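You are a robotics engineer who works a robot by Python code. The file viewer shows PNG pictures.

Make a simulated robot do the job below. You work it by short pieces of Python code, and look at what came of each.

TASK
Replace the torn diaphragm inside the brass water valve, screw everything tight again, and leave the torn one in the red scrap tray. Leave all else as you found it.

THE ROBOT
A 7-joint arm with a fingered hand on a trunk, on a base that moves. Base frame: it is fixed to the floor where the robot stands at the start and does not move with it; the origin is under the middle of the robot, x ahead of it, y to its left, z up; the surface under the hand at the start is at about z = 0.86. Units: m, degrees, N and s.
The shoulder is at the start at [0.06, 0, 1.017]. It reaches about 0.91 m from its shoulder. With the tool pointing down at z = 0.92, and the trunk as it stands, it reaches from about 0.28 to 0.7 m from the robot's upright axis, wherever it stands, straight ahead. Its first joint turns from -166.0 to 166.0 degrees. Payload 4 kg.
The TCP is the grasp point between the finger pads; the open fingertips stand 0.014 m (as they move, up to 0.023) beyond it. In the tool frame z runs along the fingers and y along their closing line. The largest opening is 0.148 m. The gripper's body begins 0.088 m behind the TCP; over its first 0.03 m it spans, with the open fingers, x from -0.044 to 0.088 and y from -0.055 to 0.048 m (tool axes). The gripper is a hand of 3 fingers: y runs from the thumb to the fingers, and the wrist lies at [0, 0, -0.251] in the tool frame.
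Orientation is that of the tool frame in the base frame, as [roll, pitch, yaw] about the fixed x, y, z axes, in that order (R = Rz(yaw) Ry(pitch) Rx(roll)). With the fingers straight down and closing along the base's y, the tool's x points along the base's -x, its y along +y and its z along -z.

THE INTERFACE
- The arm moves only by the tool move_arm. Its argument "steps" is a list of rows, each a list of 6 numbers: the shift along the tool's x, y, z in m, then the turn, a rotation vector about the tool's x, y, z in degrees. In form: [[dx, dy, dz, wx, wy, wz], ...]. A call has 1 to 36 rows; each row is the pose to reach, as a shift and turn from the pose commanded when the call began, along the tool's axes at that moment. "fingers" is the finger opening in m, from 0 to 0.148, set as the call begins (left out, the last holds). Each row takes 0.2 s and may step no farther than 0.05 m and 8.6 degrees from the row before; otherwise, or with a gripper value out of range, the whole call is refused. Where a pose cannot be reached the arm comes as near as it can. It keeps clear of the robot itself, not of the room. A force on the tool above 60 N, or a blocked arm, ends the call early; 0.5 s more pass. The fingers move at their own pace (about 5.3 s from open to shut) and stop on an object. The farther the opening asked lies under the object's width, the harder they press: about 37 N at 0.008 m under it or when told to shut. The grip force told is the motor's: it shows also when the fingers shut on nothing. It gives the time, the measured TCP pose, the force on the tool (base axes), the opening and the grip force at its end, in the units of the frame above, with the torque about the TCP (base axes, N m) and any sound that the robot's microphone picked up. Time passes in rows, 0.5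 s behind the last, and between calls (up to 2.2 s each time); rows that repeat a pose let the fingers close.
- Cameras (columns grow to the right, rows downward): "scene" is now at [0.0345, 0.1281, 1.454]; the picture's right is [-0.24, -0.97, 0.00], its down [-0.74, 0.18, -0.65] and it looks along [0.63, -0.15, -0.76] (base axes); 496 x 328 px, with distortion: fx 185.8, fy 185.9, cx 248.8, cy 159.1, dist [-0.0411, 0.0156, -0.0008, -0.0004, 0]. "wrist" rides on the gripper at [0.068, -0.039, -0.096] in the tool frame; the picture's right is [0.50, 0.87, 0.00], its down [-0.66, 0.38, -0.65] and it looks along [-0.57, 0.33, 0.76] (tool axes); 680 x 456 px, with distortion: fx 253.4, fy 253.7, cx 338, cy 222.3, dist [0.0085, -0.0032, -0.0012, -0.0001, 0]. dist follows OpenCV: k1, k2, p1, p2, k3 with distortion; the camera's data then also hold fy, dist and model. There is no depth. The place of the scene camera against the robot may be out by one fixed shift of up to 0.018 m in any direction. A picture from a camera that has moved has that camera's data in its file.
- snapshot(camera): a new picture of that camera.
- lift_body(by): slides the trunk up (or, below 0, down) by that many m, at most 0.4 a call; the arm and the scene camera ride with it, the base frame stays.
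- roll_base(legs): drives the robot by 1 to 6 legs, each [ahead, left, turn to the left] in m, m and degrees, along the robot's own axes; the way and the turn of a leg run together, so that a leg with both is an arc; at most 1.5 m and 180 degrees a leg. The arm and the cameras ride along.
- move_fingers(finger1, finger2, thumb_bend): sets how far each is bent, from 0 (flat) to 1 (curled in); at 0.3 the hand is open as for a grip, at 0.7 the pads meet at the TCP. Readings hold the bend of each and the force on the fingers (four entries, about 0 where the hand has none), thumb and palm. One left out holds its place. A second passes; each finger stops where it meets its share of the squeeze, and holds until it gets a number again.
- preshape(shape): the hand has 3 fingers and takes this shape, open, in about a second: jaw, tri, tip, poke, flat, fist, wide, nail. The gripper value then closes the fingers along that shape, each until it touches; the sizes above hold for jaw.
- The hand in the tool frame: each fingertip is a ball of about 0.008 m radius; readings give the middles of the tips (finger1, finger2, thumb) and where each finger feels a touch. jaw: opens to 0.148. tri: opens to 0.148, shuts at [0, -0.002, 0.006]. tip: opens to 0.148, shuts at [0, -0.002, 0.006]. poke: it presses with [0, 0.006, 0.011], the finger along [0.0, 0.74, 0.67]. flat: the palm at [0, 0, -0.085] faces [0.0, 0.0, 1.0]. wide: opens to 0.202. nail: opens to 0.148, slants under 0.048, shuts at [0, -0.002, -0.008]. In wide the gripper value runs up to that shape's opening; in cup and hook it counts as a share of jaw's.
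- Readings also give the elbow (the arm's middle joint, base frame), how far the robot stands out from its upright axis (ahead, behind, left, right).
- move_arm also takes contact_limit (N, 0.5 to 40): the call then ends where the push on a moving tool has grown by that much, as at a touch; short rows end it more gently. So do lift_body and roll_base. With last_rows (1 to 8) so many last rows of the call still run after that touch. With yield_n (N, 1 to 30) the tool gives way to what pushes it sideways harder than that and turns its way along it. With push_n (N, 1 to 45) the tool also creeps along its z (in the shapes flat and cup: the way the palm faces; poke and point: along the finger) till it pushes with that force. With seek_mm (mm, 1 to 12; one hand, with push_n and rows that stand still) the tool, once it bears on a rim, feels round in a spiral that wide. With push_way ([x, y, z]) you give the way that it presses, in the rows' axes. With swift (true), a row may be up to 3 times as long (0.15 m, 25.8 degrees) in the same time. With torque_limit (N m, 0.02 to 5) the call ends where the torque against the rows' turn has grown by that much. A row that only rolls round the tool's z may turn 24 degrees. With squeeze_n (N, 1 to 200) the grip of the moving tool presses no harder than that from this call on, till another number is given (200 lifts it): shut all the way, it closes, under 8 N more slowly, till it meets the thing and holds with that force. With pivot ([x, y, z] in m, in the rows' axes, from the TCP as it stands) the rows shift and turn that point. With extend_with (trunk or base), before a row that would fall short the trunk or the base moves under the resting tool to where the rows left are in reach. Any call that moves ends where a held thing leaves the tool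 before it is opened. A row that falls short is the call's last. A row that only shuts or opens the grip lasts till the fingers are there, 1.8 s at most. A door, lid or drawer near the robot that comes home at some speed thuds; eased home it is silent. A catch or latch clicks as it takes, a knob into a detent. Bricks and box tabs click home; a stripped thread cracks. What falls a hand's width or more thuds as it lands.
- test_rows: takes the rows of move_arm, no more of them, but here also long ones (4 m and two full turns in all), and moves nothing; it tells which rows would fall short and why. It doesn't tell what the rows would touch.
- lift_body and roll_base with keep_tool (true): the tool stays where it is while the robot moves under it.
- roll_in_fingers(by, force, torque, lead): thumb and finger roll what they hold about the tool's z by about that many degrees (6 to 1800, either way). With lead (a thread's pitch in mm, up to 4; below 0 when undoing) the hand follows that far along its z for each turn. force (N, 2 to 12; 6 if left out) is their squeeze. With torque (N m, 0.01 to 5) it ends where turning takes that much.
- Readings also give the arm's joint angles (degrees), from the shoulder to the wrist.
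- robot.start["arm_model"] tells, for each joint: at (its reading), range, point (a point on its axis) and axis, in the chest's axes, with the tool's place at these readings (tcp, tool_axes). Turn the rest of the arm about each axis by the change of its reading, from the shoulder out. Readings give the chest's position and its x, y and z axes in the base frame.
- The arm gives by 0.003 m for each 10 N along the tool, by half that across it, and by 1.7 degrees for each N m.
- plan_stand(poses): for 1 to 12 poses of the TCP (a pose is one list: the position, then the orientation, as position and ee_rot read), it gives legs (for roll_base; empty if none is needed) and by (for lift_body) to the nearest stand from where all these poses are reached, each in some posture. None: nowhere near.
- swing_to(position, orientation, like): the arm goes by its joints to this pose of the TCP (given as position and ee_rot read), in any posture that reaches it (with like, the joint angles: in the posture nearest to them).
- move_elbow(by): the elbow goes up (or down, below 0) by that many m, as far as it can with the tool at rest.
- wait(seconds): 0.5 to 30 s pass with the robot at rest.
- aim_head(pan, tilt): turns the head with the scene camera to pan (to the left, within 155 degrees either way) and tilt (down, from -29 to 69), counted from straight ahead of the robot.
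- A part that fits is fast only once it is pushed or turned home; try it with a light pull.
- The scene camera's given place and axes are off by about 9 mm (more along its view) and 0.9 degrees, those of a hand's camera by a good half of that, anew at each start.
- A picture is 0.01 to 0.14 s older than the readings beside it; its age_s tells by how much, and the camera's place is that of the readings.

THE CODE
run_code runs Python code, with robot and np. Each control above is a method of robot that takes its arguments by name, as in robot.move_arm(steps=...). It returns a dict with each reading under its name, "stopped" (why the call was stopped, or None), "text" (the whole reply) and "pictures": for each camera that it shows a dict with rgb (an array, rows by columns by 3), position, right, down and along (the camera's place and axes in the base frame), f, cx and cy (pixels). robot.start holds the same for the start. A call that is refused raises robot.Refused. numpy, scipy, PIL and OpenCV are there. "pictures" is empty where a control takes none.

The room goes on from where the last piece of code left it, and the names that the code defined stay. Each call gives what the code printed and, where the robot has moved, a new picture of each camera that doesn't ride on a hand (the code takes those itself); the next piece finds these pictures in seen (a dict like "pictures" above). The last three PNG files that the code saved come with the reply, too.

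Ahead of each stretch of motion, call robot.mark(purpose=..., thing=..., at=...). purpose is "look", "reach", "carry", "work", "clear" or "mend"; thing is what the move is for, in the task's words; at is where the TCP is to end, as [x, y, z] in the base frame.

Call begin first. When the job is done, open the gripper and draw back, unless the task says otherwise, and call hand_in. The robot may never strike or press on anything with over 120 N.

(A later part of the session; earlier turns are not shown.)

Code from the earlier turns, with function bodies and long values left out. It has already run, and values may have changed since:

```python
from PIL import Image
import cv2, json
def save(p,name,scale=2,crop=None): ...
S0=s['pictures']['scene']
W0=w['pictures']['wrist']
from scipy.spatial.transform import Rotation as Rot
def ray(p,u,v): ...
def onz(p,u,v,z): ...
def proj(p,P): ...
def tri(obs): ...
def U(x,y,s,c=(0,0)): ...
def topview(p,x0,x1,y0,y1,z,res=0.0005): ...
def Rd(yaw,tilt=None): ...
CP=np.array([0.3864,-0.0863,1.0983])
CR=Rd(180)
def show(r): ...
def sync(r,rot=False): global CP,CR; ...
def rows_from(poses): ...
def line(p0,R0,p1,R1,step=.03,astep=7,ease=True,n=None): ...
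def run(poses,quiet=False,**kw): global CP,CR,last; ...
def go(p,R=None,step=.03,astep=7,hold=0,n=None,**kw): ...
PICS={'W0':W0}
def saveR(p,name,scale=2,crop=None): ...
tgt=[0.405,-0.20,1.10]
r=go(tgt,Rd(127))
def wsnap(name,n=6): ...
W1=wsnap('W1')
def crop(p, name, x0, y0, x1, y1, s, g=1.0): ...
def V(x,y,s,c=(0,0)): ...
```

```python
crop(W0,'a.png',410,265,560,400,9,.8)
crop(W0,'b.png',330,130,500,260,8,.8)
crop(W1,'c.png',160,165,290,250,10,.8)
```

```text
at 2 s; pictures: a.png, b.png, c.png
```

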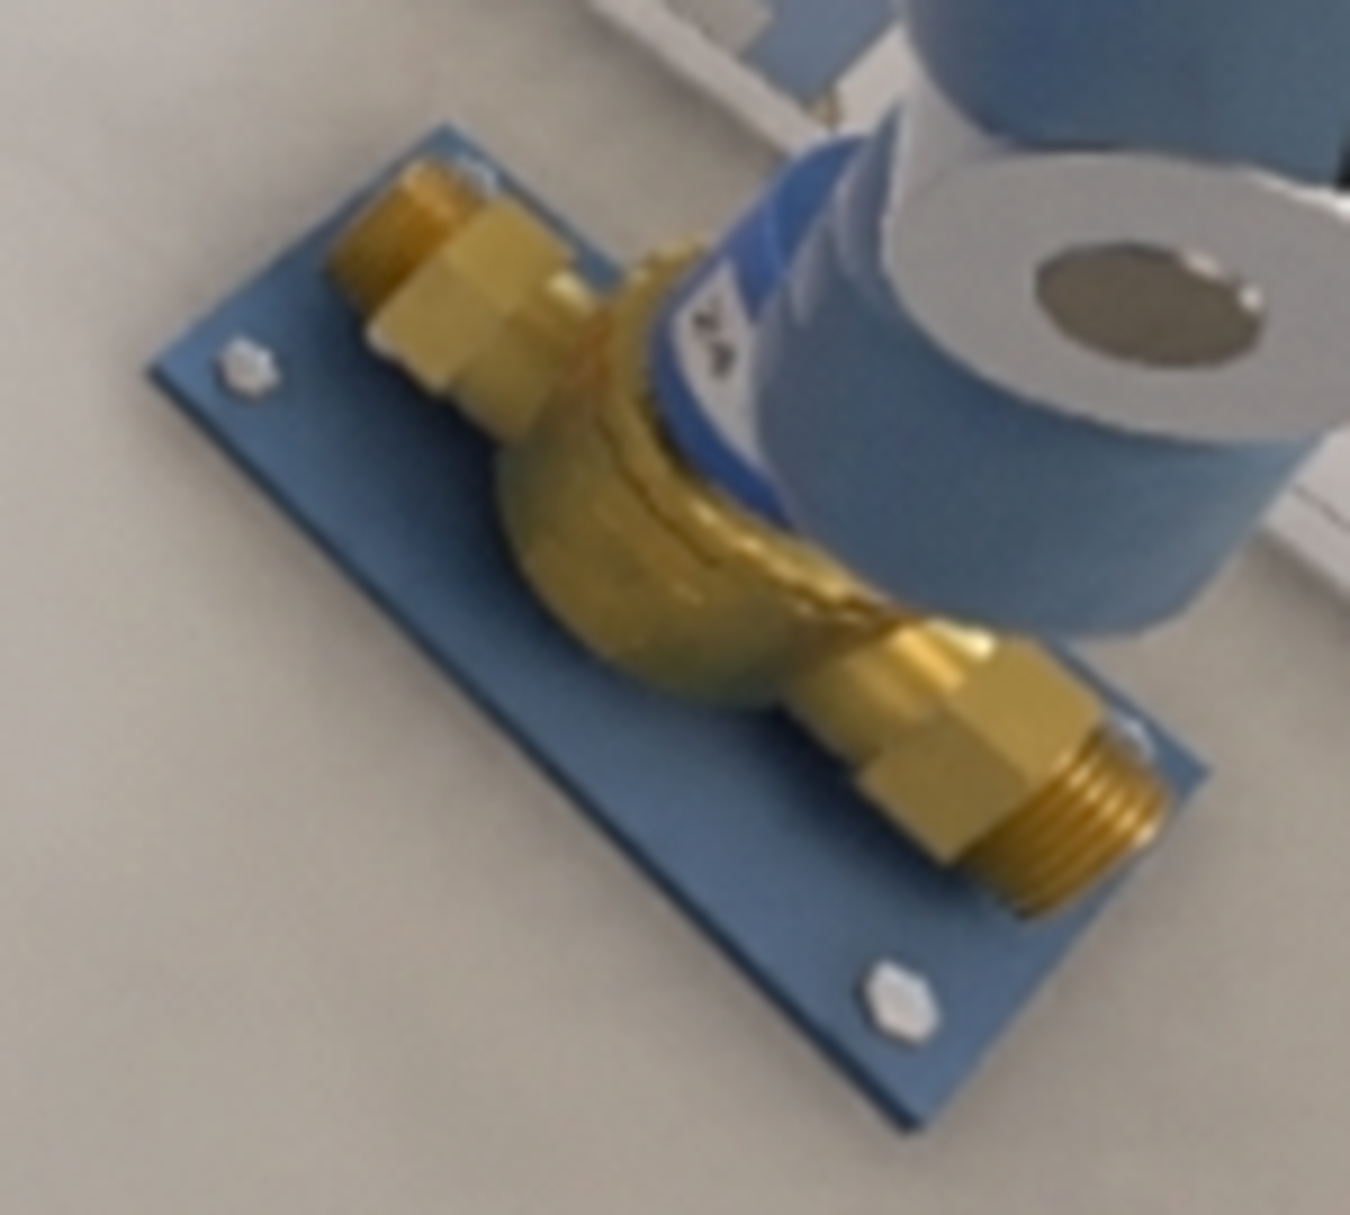

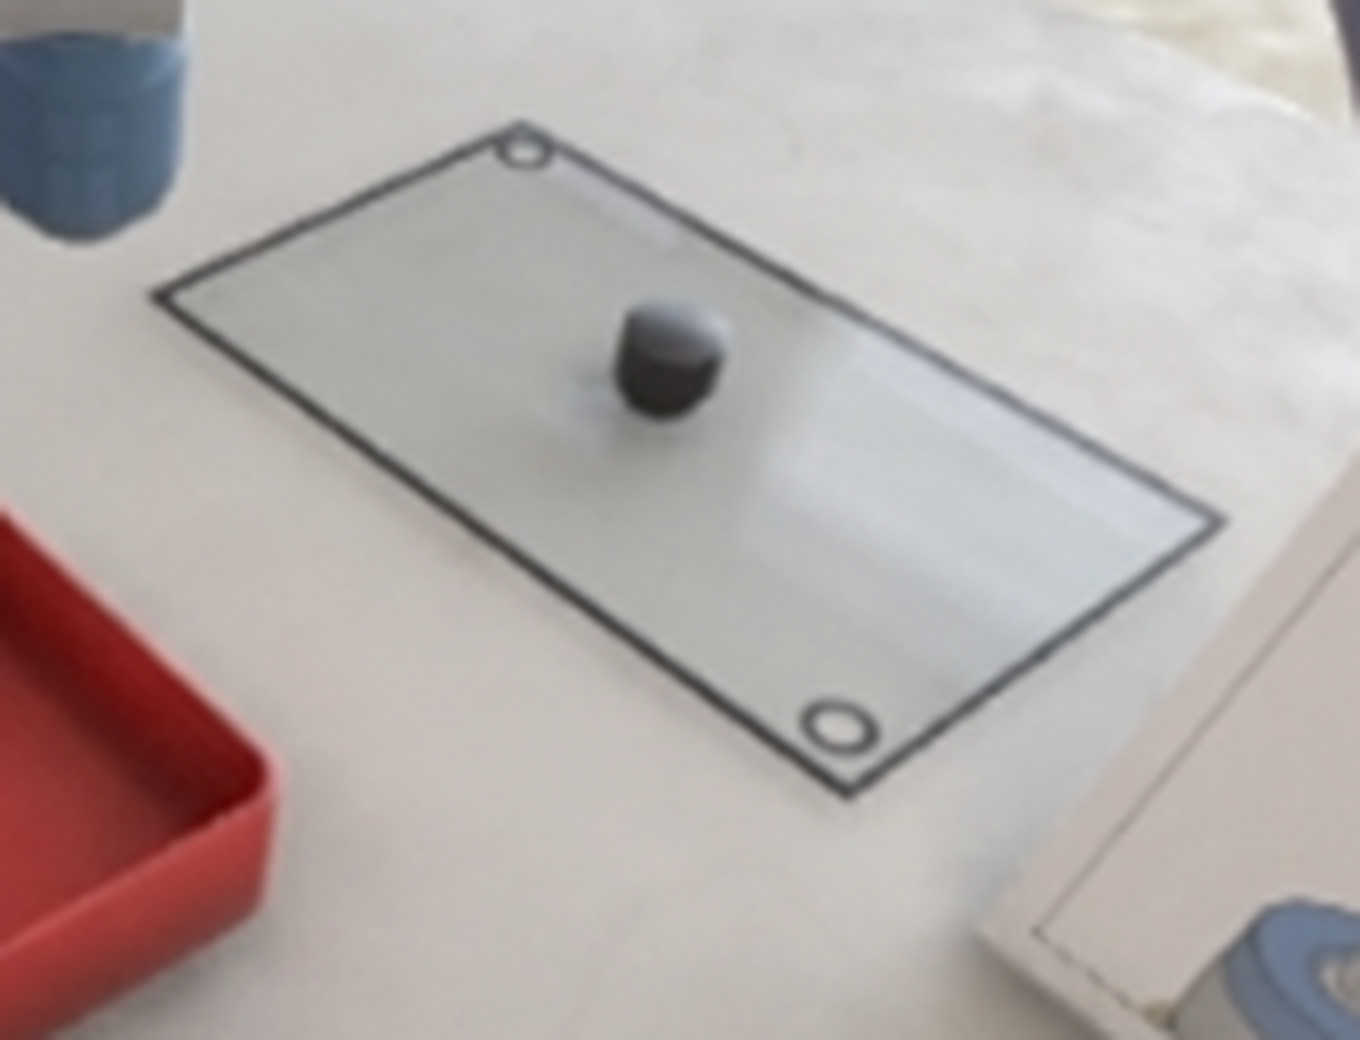

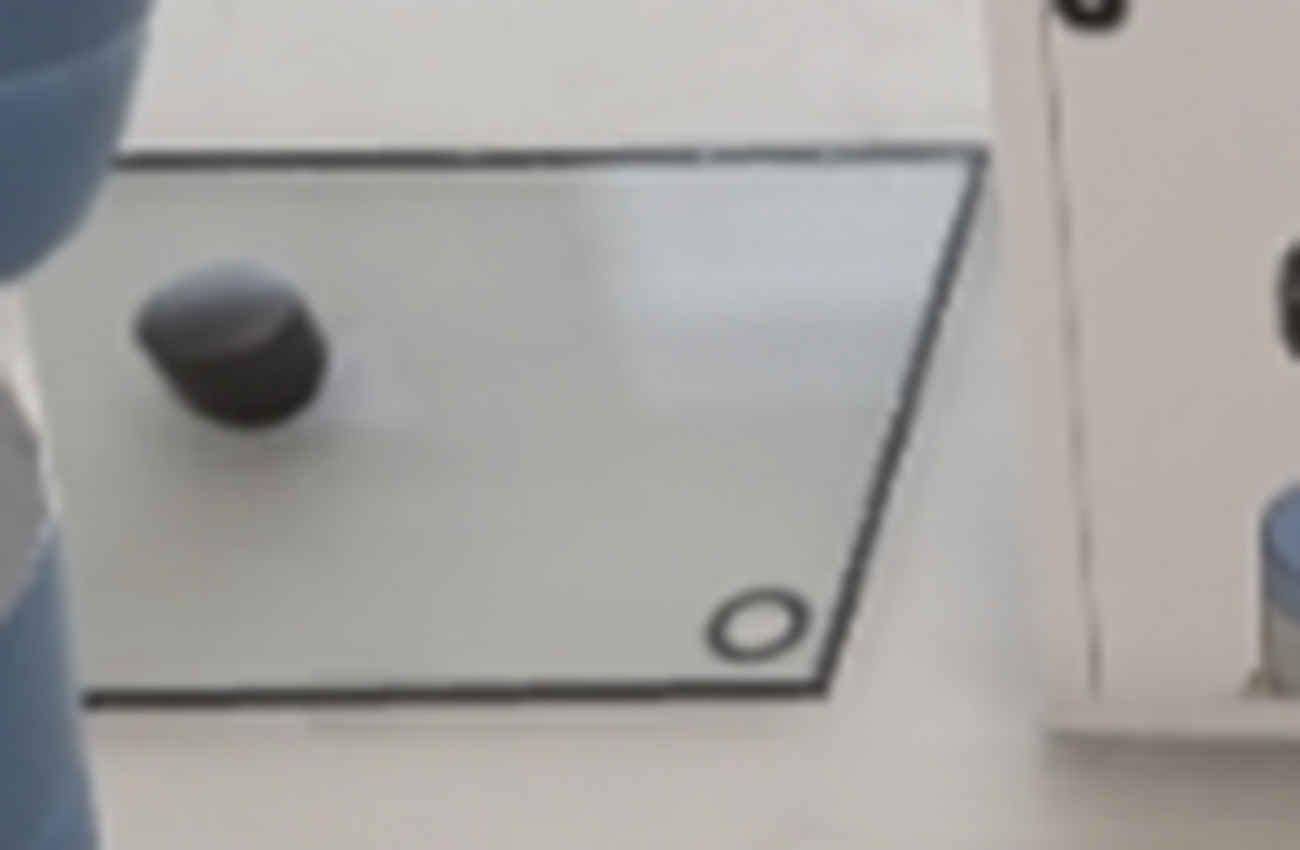

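```python
OBS={}
def ob(pt,view,uv): OBS.setdefault(pt,{})[view]=uv
c0=(410,265);c1=(270,220)
for n,a,b in [('boltNL',(247,365),(211,892)),('boltNR',(901,1000),(1105,911)),('cNL',(148,365),(122,975)),('cNR',(920,1122),(1191,996)),('cFL',(447,119),(212,466)),('cFR',(1213,768),(1163,483))]:
    ob(n,'W0',V(*a,9,c0));ob(n,'W1',V(*b,12,c1))
for n,a,b in [('ring',(839,727),(758,625)),('gNR',(849,795),(822,689)),('gFR',(1220,521),(980,153))]:
    ob(n,'W0',V(*a,8,(330,130)));ob(n,'W1',V(*b,10,(160,165)))
for n,o in OBS.items():
    print(n,tri([(PICS[k],*uv) for k,uv in o.items()]),[onz(PICS[k],*uv,.864).round(4) for k,uv in o.items()])
C=np.mean([onz(W1,*OBS[k]['W1'],.864) for k in('cNL','cNR','cFL','cFR')],0);print(C)
def onaxis(p,u,v,C):
    o,d=ray(p,u,v);t=(np.array(C[:2])-o[:2])@d[:2]/(d[:2]@d[:2]);return (o+t*d).round(4)
print('stud',onaxis(W1,*V(636,207,12,c1),C))
z=onaxis(W1,*V(636,207,12,c1),C)[2]
print('nut d',np.linalg.norm(onz(W1,*V(492,225,12,c1),z)-onz(W1,*V(786,225,12,c1),z)))
print('coil d',np.linalg.norm(onz(W1,*V(450,310,12,c1),z-.014)-onz(W1,*V(838,310,12,c1),z-.014)))
print('bon d',np.linalg.norm(onz(W1,*V(436,500,12,c1),z-.045)-onz(W1,*V(884,500,12,c1),z-.045)))
print('board',onz(W1,*V(636,572,2.4),.86),onz(W1,*V(1225,584,2.4),.86))
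print('edge',onz(W1,*V(0,945,2.4),.86),onz(W1,*V(1478,975,2.4),.86))
S1=seen['scene']
print('board top',tri([(W1,*V(590,45,2.4)),(S1,284.5,70.5),(W0,*U(122,837,2))]))
print(robot.plan_stand(poses=[[.52,-.22,1.02,180,0,127],[.52,-.22,.9,180,0,127],[.84,.275,.89,180,0,150],[.84,.275,.97,180,0,150],[.57,.07,.9,180,0,140],[.47,-.12,.87,180,0,127]]))
```

```text
boltNL (array([ 0.532 , -0.1662,  0.8417]), [0.0016, 0.0016]) [array([ 0.5167, -0.164 ,  0.864 ]), array([ 0.5212, -0.166 ,  0.864 ])]
boltNR (array([ 0.4862, -0.2701,  0.8405]), [0.0013, 0.0013]) [array([ 0.4738, -0.2608,  0.864 ]), array([ 0.4774, -0.2633,  0.864 ])]
cNL (array([ 0.5293, -0.1527,  0.8333]), [0.0021, 0.0021]) [array([ 0.5091, -0.1509,  0.864 ]), array([ 0.5149, -0.1537,  0.864 ])]
cNR (array([ 0.4746, -0.277 ,  0.8336]), [0.001, 0.001]) [array([ 0.4604, -0.2645,  0.864 ]), array([ 0.4638, -0.2678,  0.864 ])]
cFL (array([ 0.5951, -0.1835,  0.8424]), [0.0018, 0.0018]) [array([ 0.5759, -0.1802,  0.864 ]), array([ 0.5812, -0.1823,  0.864 ])]
cFR (array([ 0.5457, -0.3089,  0.8342]), [0.0013, 0.0013]) [array([ 0.5255, -0.2939,  0.864 ]), array([ 0.5296, -0.2973,  0.864 ])]
ring (array([ 0.7034, -0.1126,  0.8398]), [0.0028, 0.0028]) [array([ 0.6734, -0.114 ,  0.864 ]), array([ 0.6821, -0.1157,  0.864 ])]
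gNR (array([ 0.6839, -0.121 ,  0.8387]), [0.0026, 0.0026]) [array([ 0.6544, -0.1219,  0.864 ]), array([ 0.6626, -0.1238,  0.864 ])]
gFR (array([ 0.8318, -0.1783,  0.8382]), [0.0033, 0.0033]) [array([ 0.7892, -0.1746,  0.864 ]), array([ 0.8012, -0.1774,  0.864 ])]
[ 0.52239824 -0.22524913  0.864     ]
stud [ 0.5222 -0.226   0.9625]
nut d 0.029317810870895265
coil d 0.04005606587302201
bon d 0.049469088293154925
board [ 0.64059037 -0.1579162   0.86      ] [ 0.46844884 -0.53818545  0.86      ]
edge [0.53109778 0.16528623 0.86      ] [ 0.25198633 -0.46435485  0.86      ]
board top (array([ 0.7479, -0.2096,  1.1233]), [0.0129, 0.0174, 0.0045])
{'stopped': None, 'text': 'legs: [[0.3, 0.225, 0.0]]\nby: 0.0', 'legs': [[0.3, 0.225, 0.0]], 'by': 0.0, 'pictures': {}}
at 2 s; pictures: scene
```

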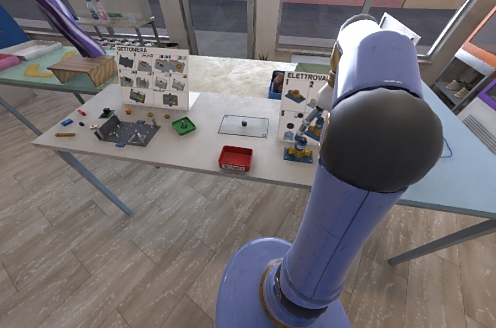

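```python
d=np.array([0.19,0.245]);th=np.radians(-25)
c,s_=np.cos(-th/2),np.sin(-th/2)
v=np.array([[c,-s_],[s_,c]])@d/(np.sin(th/2)/(th/2));print(v)
robot.mark(purpose='reach',thing='brass water valve',at=CP.tolist())
r=robot.roll_base(legs=[[float(v[0]),float(v[1]),-25]],keep_tool=True)
print(r['text'])
sync(r,True)
W2=wsnap('W2');saveR(W2,'w.png',2.4)
print({k:v for k,v in W2.items() if k not in('rgb','CR')})
S2=robot.snapshot(camera='scene')['pictures']['scene'];save(S2,'s.png',3)
```

```text
[0.13352524 0.28255213]
time_s: 9.1
position: [0.4039, -0.2001, 1.0994]
ee_rot: [179.9, 0.0, 127.0]
ft_force: [0.0, -0.7, 0.0]
moment: [0.01, 0.02, 0.03]
grip_width: 0.1478
grip_force: 0.0
shape: jaw
bend: [0.3, 0.3, 0.3]
finger forces: [0.0, 0.1, 0.1, 0.0, 0.0, 0.0]
fingertips: [[0.0704, 0.0405, 0.0066], [-0.0714, 0.0409, 0.0061], [0.0005, -0.082, 0.006]]
joint angles: [21.9, 17.1, -29.5, 77.6, 8.5, 87.5, -112.8]
elbow: [0.3177, 0.1145, 1.331]
trunk travel left (down, up): [-0.452, 0.138]
robot x, y, heading: [0.1845, 0.2477, -25.1]
stands out: [0.474, 0.345, 0.322, 0.396]
chest position: [0.1903, 0.2456, 1.0167]
chest axes: [[0.9053, -0.4248, 0.0001], [0.4248, 0.9053, -0.0001], [-0.0001, 0.0001, 1.0]]
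head pan, tilt: [-13.7, 49.7]
{'position': array([ 0.3327, -0.1711,  1.1957]), 'right': array([0.3916, 0.9201, 0.0038]), 'down': array([ 0.6945, -0.2984,  0.6547]), 'along': array([ 0.6036, -0.2537, -0.7558]), 'f': 253.4, 'cx': 338.0, 'cy': 222.3, 'fy': 253.7, 'dist': array([ 0.0085, -0.0032, -0.0012, -0.0001,  0.    ]), 'model': 'radial', 'age_s': 0.04, 'CP': array([ 0.4039, -0.2001,  1.0994])}
at 9 s; pictures: scene, w.png, s.png
```

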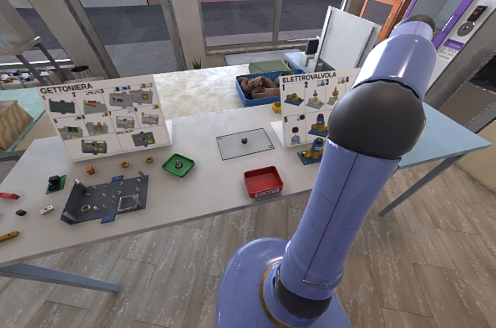

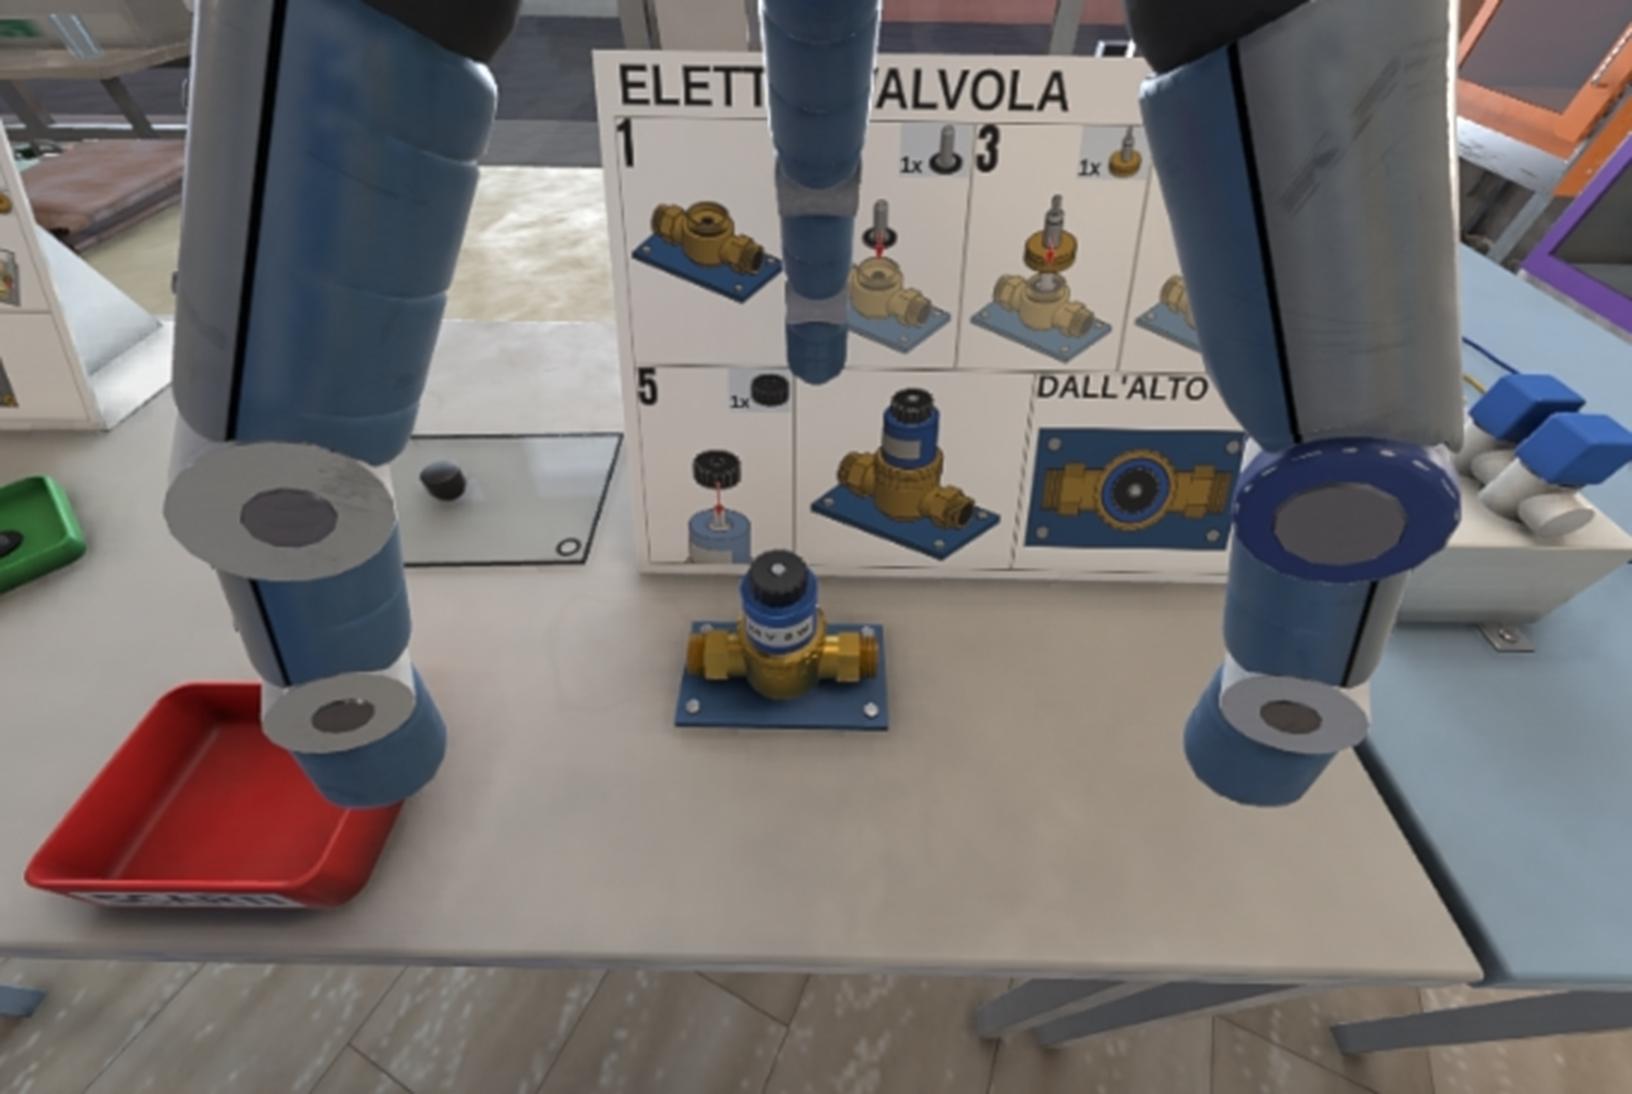

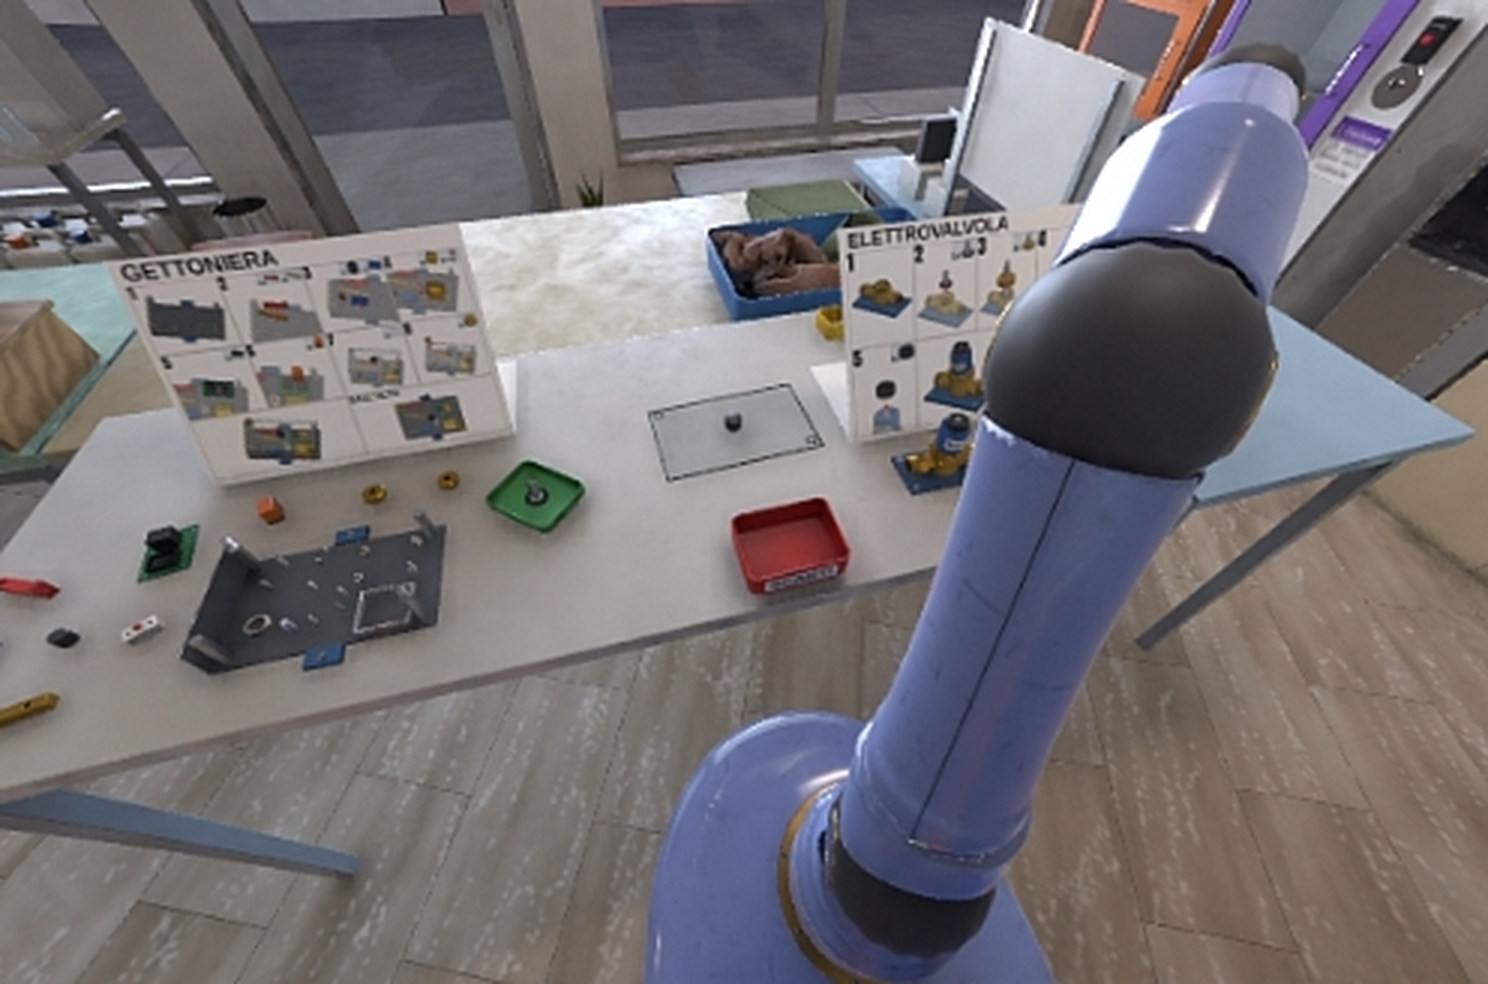

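```python
CP=np.array([0.4043,-0.2,1.0997]);CR=Rd(127);W2['CP']=CP.copy();W2['CR']=CR
robot.mark(purpose='reach',thing='black nut on the valve',at=[0.522,-0.225,0.962])
r=robot.preshape(shape='tip');show(r)
r=go([0.485,-0.217,1.06],fingers=0.10)
W3=wsnap('W3');saveR(W3,'w.png',2.4)
```

```text
{'stopped': None, 'time_s': 10.0, 'position': [0.404, -0.2002, 1.0993], 'ee_rot': [179.9, 0.0, 127.0], 'ft_force': [-0.4, -0.1, -0.1], 'moment': [0.0, -0.04, 0.01], 'grip_width': 0.1478, 'grip_force': 0.1, 'finger forces': [0.0, 0.1, 0.1, 0.1, 0.0, 0.1], 'fingertips': [[0.0704, 0.0405, 0.0066], [-0.0714, 0.0409, 0.0061], [0.0005, -0.082, 0.006]], 'joint angles': [21.9, 17.1, -29.5, 77.7, 8.5, 87.5, -112.8]}
{'stopped': None, 'time_s': 11.7, 'position': [0.485, -0.2147, 1.0614], 'ee_rot': [179.9, 0.0, 127.0], 'ft_force': [0.2, 0.0, -0.8], 'moment': [0.04, 0.02, -0.01], 'grip_width': 0.0966, 'grip_force': 0.0, 'finger forces': [0.0, 0.0, 0.0, 0.0, 0.0, 0.0], 'fingertips': [[0.0493, 0.028, 0.0062], [-0.0489, 0.0277, 0.0054], [0.0001, -0.057, 0.0063]], 'joint angles': [19.0, 26.3, -26.1, 71.1, 11.5, 85.1, -105.9]}
cmd [ 0.485 -0.217  1.06 ] err [0.     0.0023 0.0014]
at 12 s; pictures: scene, w.png
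```

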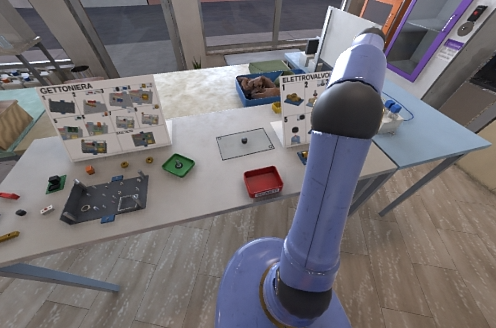

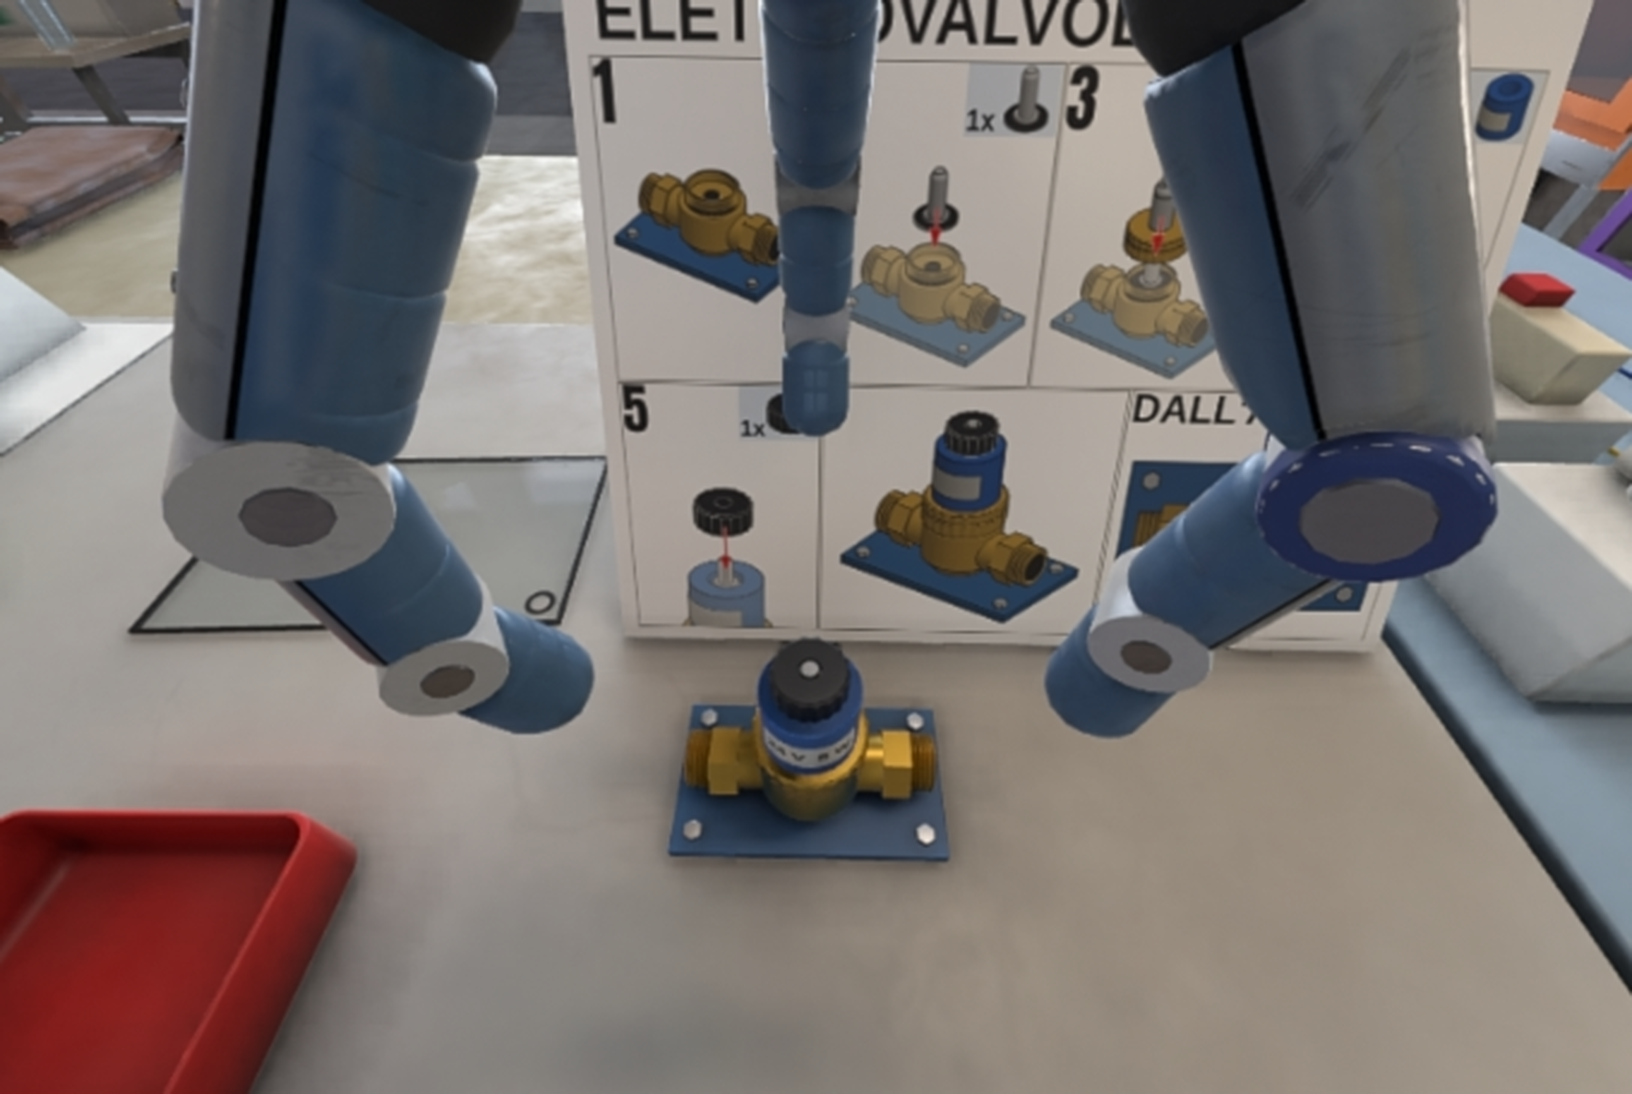

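```python
crop(W3,'a.png',270,255,405,365,10,.8)
crop(W2,'b.png',270,220,380,310,12,.8)
print({k:v for k,v in W3.items() if k not in('rgb','CR')})
for k,p in PICS.items():
    Rc=np.stack([p['right'],p['down'],p['along']],1)
    print(k,p['CR'].inv().apply(p['position']-p['CP']).round(4),(p['CR'].inv()*Rot.from_matrix(Rc)).as_euler('ZXZ',degrees=True).round(2))
```

```text
{'position': array([ 0.4127, -0.1872,  1.1565]), 'right': array([0.3904, 0.9206, 0.0045]), 'down': array([ 0.6941, -0.2975,  0.6555]), 'along': array([ 0.6049, -0.2527, -0.7552]), 'f': 253.4, 'cx': 338.0, 'cy': 222.3, 'fy': 253.7, 'dist': array([ 0.0085, -0.0032, -0.0012, -0.0001,  0.    ]), 'model': 'radial', 'age_s': 0.024, 'CP': array([ 0.485, -0.217,  1.06 ])}
W0 [ 0.0685 -0.0405 -0.0958] [-120.16   40.81 -179.9 ]
W1 [ 0.0667 -0.0386 -0.0968] [-119.94   40.71  179.87]
W2 [ 0.0662 -0.0398 -0.096 ] [-120.2    40.9  -179.66]
W3 [ 0.0673 -0.0398 -0.0965] [-120.32   40.96 -179.6 ]
at 12 s; pictures: a.png, b.png
```

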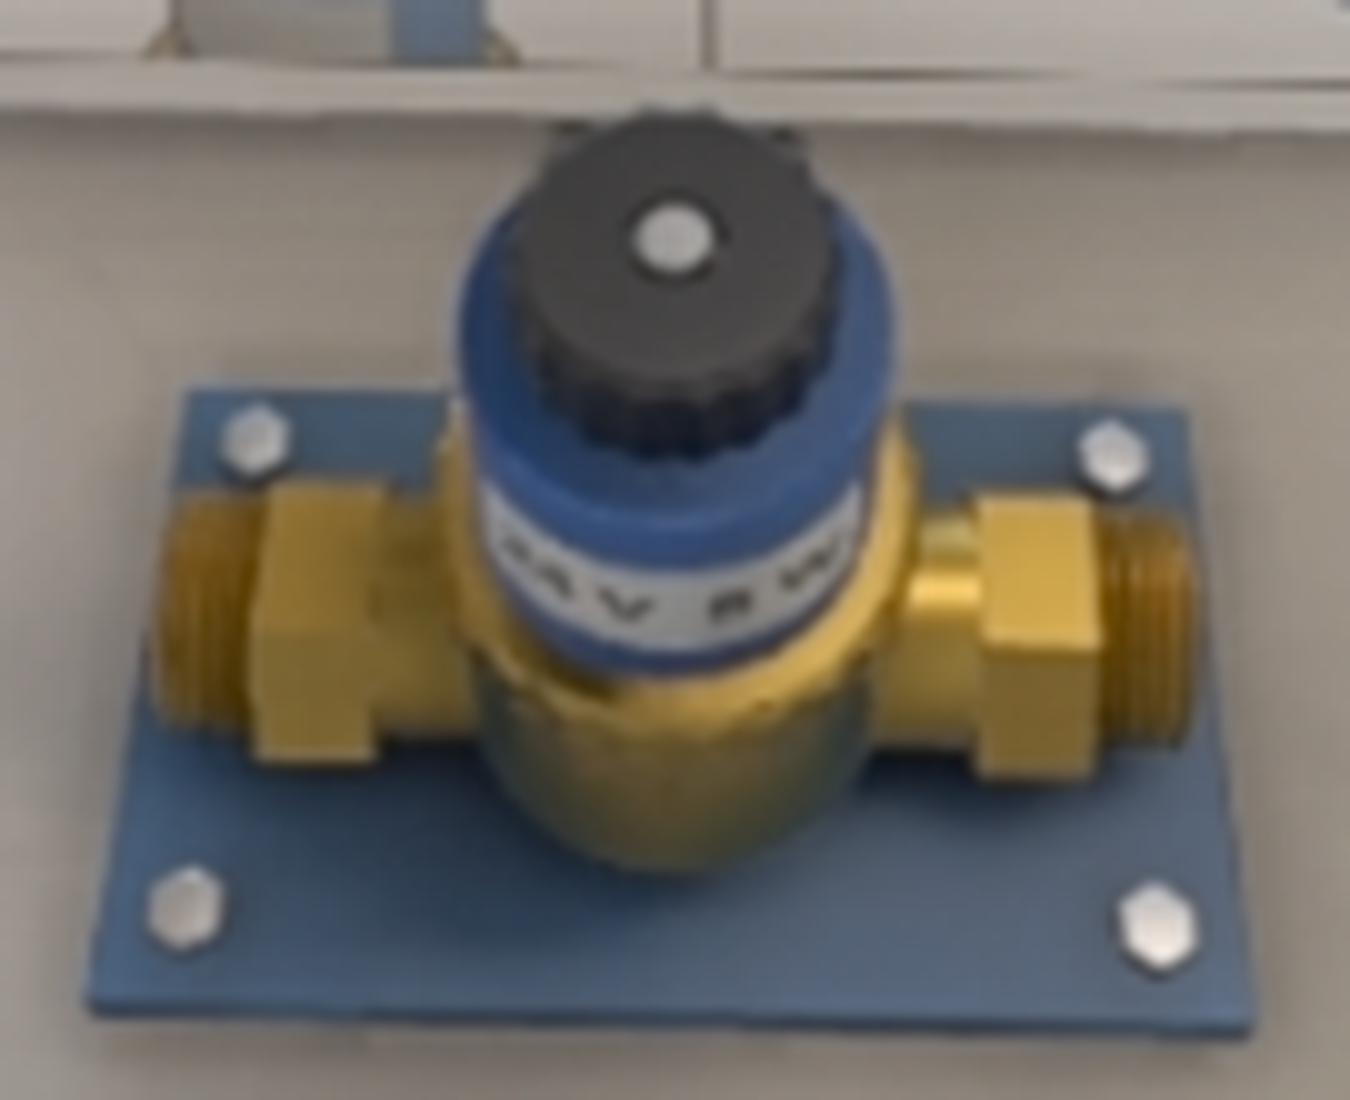

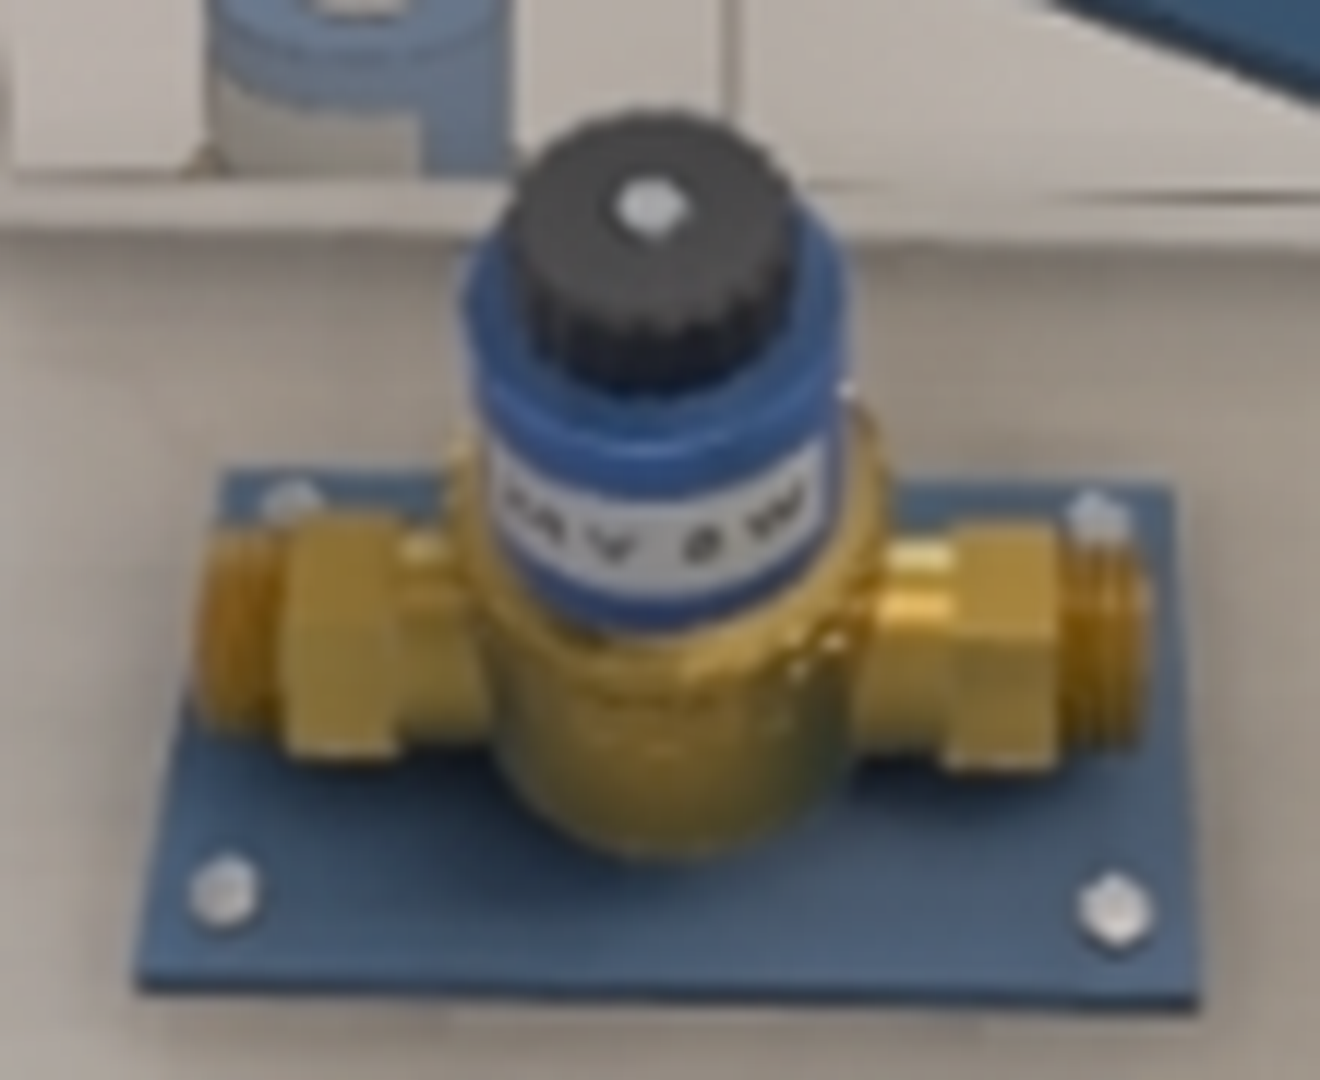

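```python
from scipy.optimize import least_squares
for n,a in [('boltNL',(186,907)),('boltNR',(1159,926)),('boltFL',(256,439)),('boltFR',(1113,454)),('cNL',(85,1001)),('cNR',(1256,1022)),('cFL',(187,387)),('cFR',(1186,405)),('stud',(675,237))]: ob(n,'W3',V(*a,10,(270,255)))
for n,a in [('boltNL',(223,890)),('boltNR',(1115,909)),('cNL',(134,974)),('cNR',(1202,995)),('cFL',(221,467)),('cFR',(1173,484)),('stud',(650,206))]: ob(n,'W2',V(*a,12,c1))
ob('stud','W1',V(636,207,12,c1))
ob('ring','W3',V(539.5,602,2.4));ob('gNR','W3',V(559,622,2.4))
M0p=np.array([0.0675,-0.039,-0.096]);M0R=Rot.from_euler('ZXZ',[-120,40.8,180],degrees=True)
def cam(p,m,d=np.zeros(6)):
    R=p['CR']*Rot.from_rotvec(d[3:]);Rc=(R*M0R*Rot.from_rotvec(m[3:])).as_matrix()
    q=dict(p);q.update(position=p['CP']+d[:3]+R.apply(M0p+m[:3]),right=Rc[:,0],down=Rc[:,1],along=Rc[:,2]);return q
def vpts(v):
    cx,cy,z,yaw,a,b,ba,bb,bz,sz=v
    n=np.array([np.cos(yaw),np.sin(yaw),0]);t=np.array([-np.sin(yaw),np.cos(yaw),0]);C=np.array([cx,cy,z]);o={}
    for k,sn,st in[('NL',-1,1),('NR',-1,-1),('FL',1,1),('FR',1,-1)]:
        o['c'+k]=C+sn*b*n+st*a*t;o['bolt'+k]=C+sn*bb*n+st*ba*t+[0,0,bz]
    o['stud']=np.array([cx,cy,sz]);return o
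TOOLOBS=[] # (point in tool frame, uv, sigma px)
EXTRA=lambda v,m:[]
def BA():
    global MM,VV,DD,FP
    views=sorted({k for o in OBS.values() for k in o})
    v0=np.array([.522,-.225,.864,-.42,.063,.036,.054,.028,.003,.962])
    free=[n for n in OBS if n not in vpts(v0) and len(OBS[n])>1]
    x0=np.concatenate([np.zeros(6),v0,np.zeros(6*len(views))]+[tri([(PICS[k],*uv) for k,uv in OBS[n].items()])[0] for n in free])
    def un(x):
        return x[:6],x[6:16],dict(zip(views,x[16:16+6*len(views)].reshape(-1,6))),dict(zip(free,x[16+6*len(views):].reshape(-1,3)))
    def f(x):
        m,v,D,F=un(x);P=vpts(v);P.update(F);cs={k:cam(PICS[k],m,D[k]) for k in views}
        res=[m[:3]/.003,m[3:]/np.radians(.35)]
        for k in views: res+=[D[k][:3]/.0006,D[k][3:]/np.radians(.1)]
        for n,o in OBS.items():
            if n in P:
                for k,uv in o.items(): res.append((proj(cs[k],P[n])[0]-uv)/.3)
        q=dict(W0);q['CP']=np.zeros(3);q['CR']=Rot.identity();q=cam(q,m)
        for X,uv,sg in TOOLOBS: res.append((proj(q,X)[0]-uv)/sg)
        res.append(np.array(EXTRA(v,m)))
        return np.concatenate(res)
    s=least_squares(f,x0,x_scale=.001);MM,VV,DD,FP=un(s.x)
    sd=np.sqrt(np.diag(np.linalg.pinv(s.jac.T@s.jac)))
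    print('cost',round(2*s.cost,1),len(s.fun)-len(x0));print('mount',(MM[:3]*1e3).round(1),np.degrees(MM[3:]).round(2),'sd',(sd[:3]*1e3).round(1),np.degrees(sd[3:6]).round(2))
    print('valve',VV.round(4),'\nsd',sd[6:16].round(4));print({k:v.round(4) for k,v in FP.items()})
    print({k:((d[:3]*1e3).round(1).tolist(),np.degrees(d[3:]).round(2).tolist()) for k,d in DD.items()})
np.set_printoptions(suppress=True,linewidth=160)
BA()
def toolcam(p,m=None):
    q=dict(p);q['CP']=np.zeros(3);q['CR']=Rot.identity();return cam(q,MM if m is None else m)
def sphere(q,X,r):
    X=np.array(X);d=X-q['position'];L=np.linalg.norm(d);d/=L;a=np.cross(d,[0,0,1.]);a/=np.linalg.norm(a);b=np.cross(d,a);t=np.linspace(0,2*np.pi,60)
    return proj(q,X-d*r*r/L+r*np.sqrt(1-r*r/L/L)*(np.outer(np.cos(t),a)+np.outer(np.sin(t),b)))
def circ(q,C,r):
    t=np.linspace(0,2*np.pi,72);return proj(q,np.array(C)+r*np.stack([np.cos(t),np.sin(t),0*t],1))
def over(p,name,x0,y0,x1,y1,s,curves,g=.8):
    im=np.rot90(p['rgb'],2)[y0:y1,x0:x1];im=(255*(im/255.)**g).astype(np.uint8)
    im=np.array(Image.fromarray(im).resize((int(im.shape[1]*s),int(im.shape[0]*s)),Image.LANCZOS))
    cols=[(255,0,0),(0,255,0),(255,255,0),(255,0,255),(0,255,255),(255,255,255)]
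    for i,c in enumerate(curves):
        c=np.atleast_2d(c);xy=np.stack([(679-c[:,0]-x0+.5)*s-.5,(455-c[:,1]-y0+.5)*s-.5],1)
        for a in xy: cv2.circle(im,(int(round(a[0])),int(round(a[1]))),1 if len(c)>1 else 3,cols[i%6],-1)
    Image.fromarray(im).save(name)
q=toolcam(W3)
over(W3,'a.png',150,120,520,320,4,[sphere(q,X,.008) for X in last['fingertips']])
over(W2,'b.png',90,100,600,350,3,[sphere(q,X,.008) for X in robot.start['fingertips']])
```

```text
cost 39.3 55
mount [ 5.  -0.8  0. ] [-0.11 -0.62 -0.02] sd [1.3 1.3 3. ] [0.19 0.21 0.24]
valve [ 0.5151 -0.2258  0.8666 -0.424   0.0621  0.0358  0.0522  0.0271  0.0036  0.9641] 
sd [0.0024 0.0015 0.0044 0.0055 0.0006 0.0004 0.0005 0.0003 0.0004 0.0037]
{'ring': array([ 0.6744, -0.1186,  0.8649]), 'gNR': array([ 0.6577, -0.1264,  0.8621]), 'gFR': array([ 0.7918, -0.1807,  0.8652])}
{'W0': ([-0.1, -0.2, 0.4], [-0.04, -0.05, 0.02]), 'W1': ([-0.2, -0.7, -0.3], [0.14, 0.01, 0.05]), 'W2': ([0.2, 0.2, 0.1], [-0.01, -0.01, -0.02]), 'W3': ([0.2, 0.7, -0.2], [-0.06, 0.01, -0.01])}
at 12 s; pictures: a.png, b.png
```

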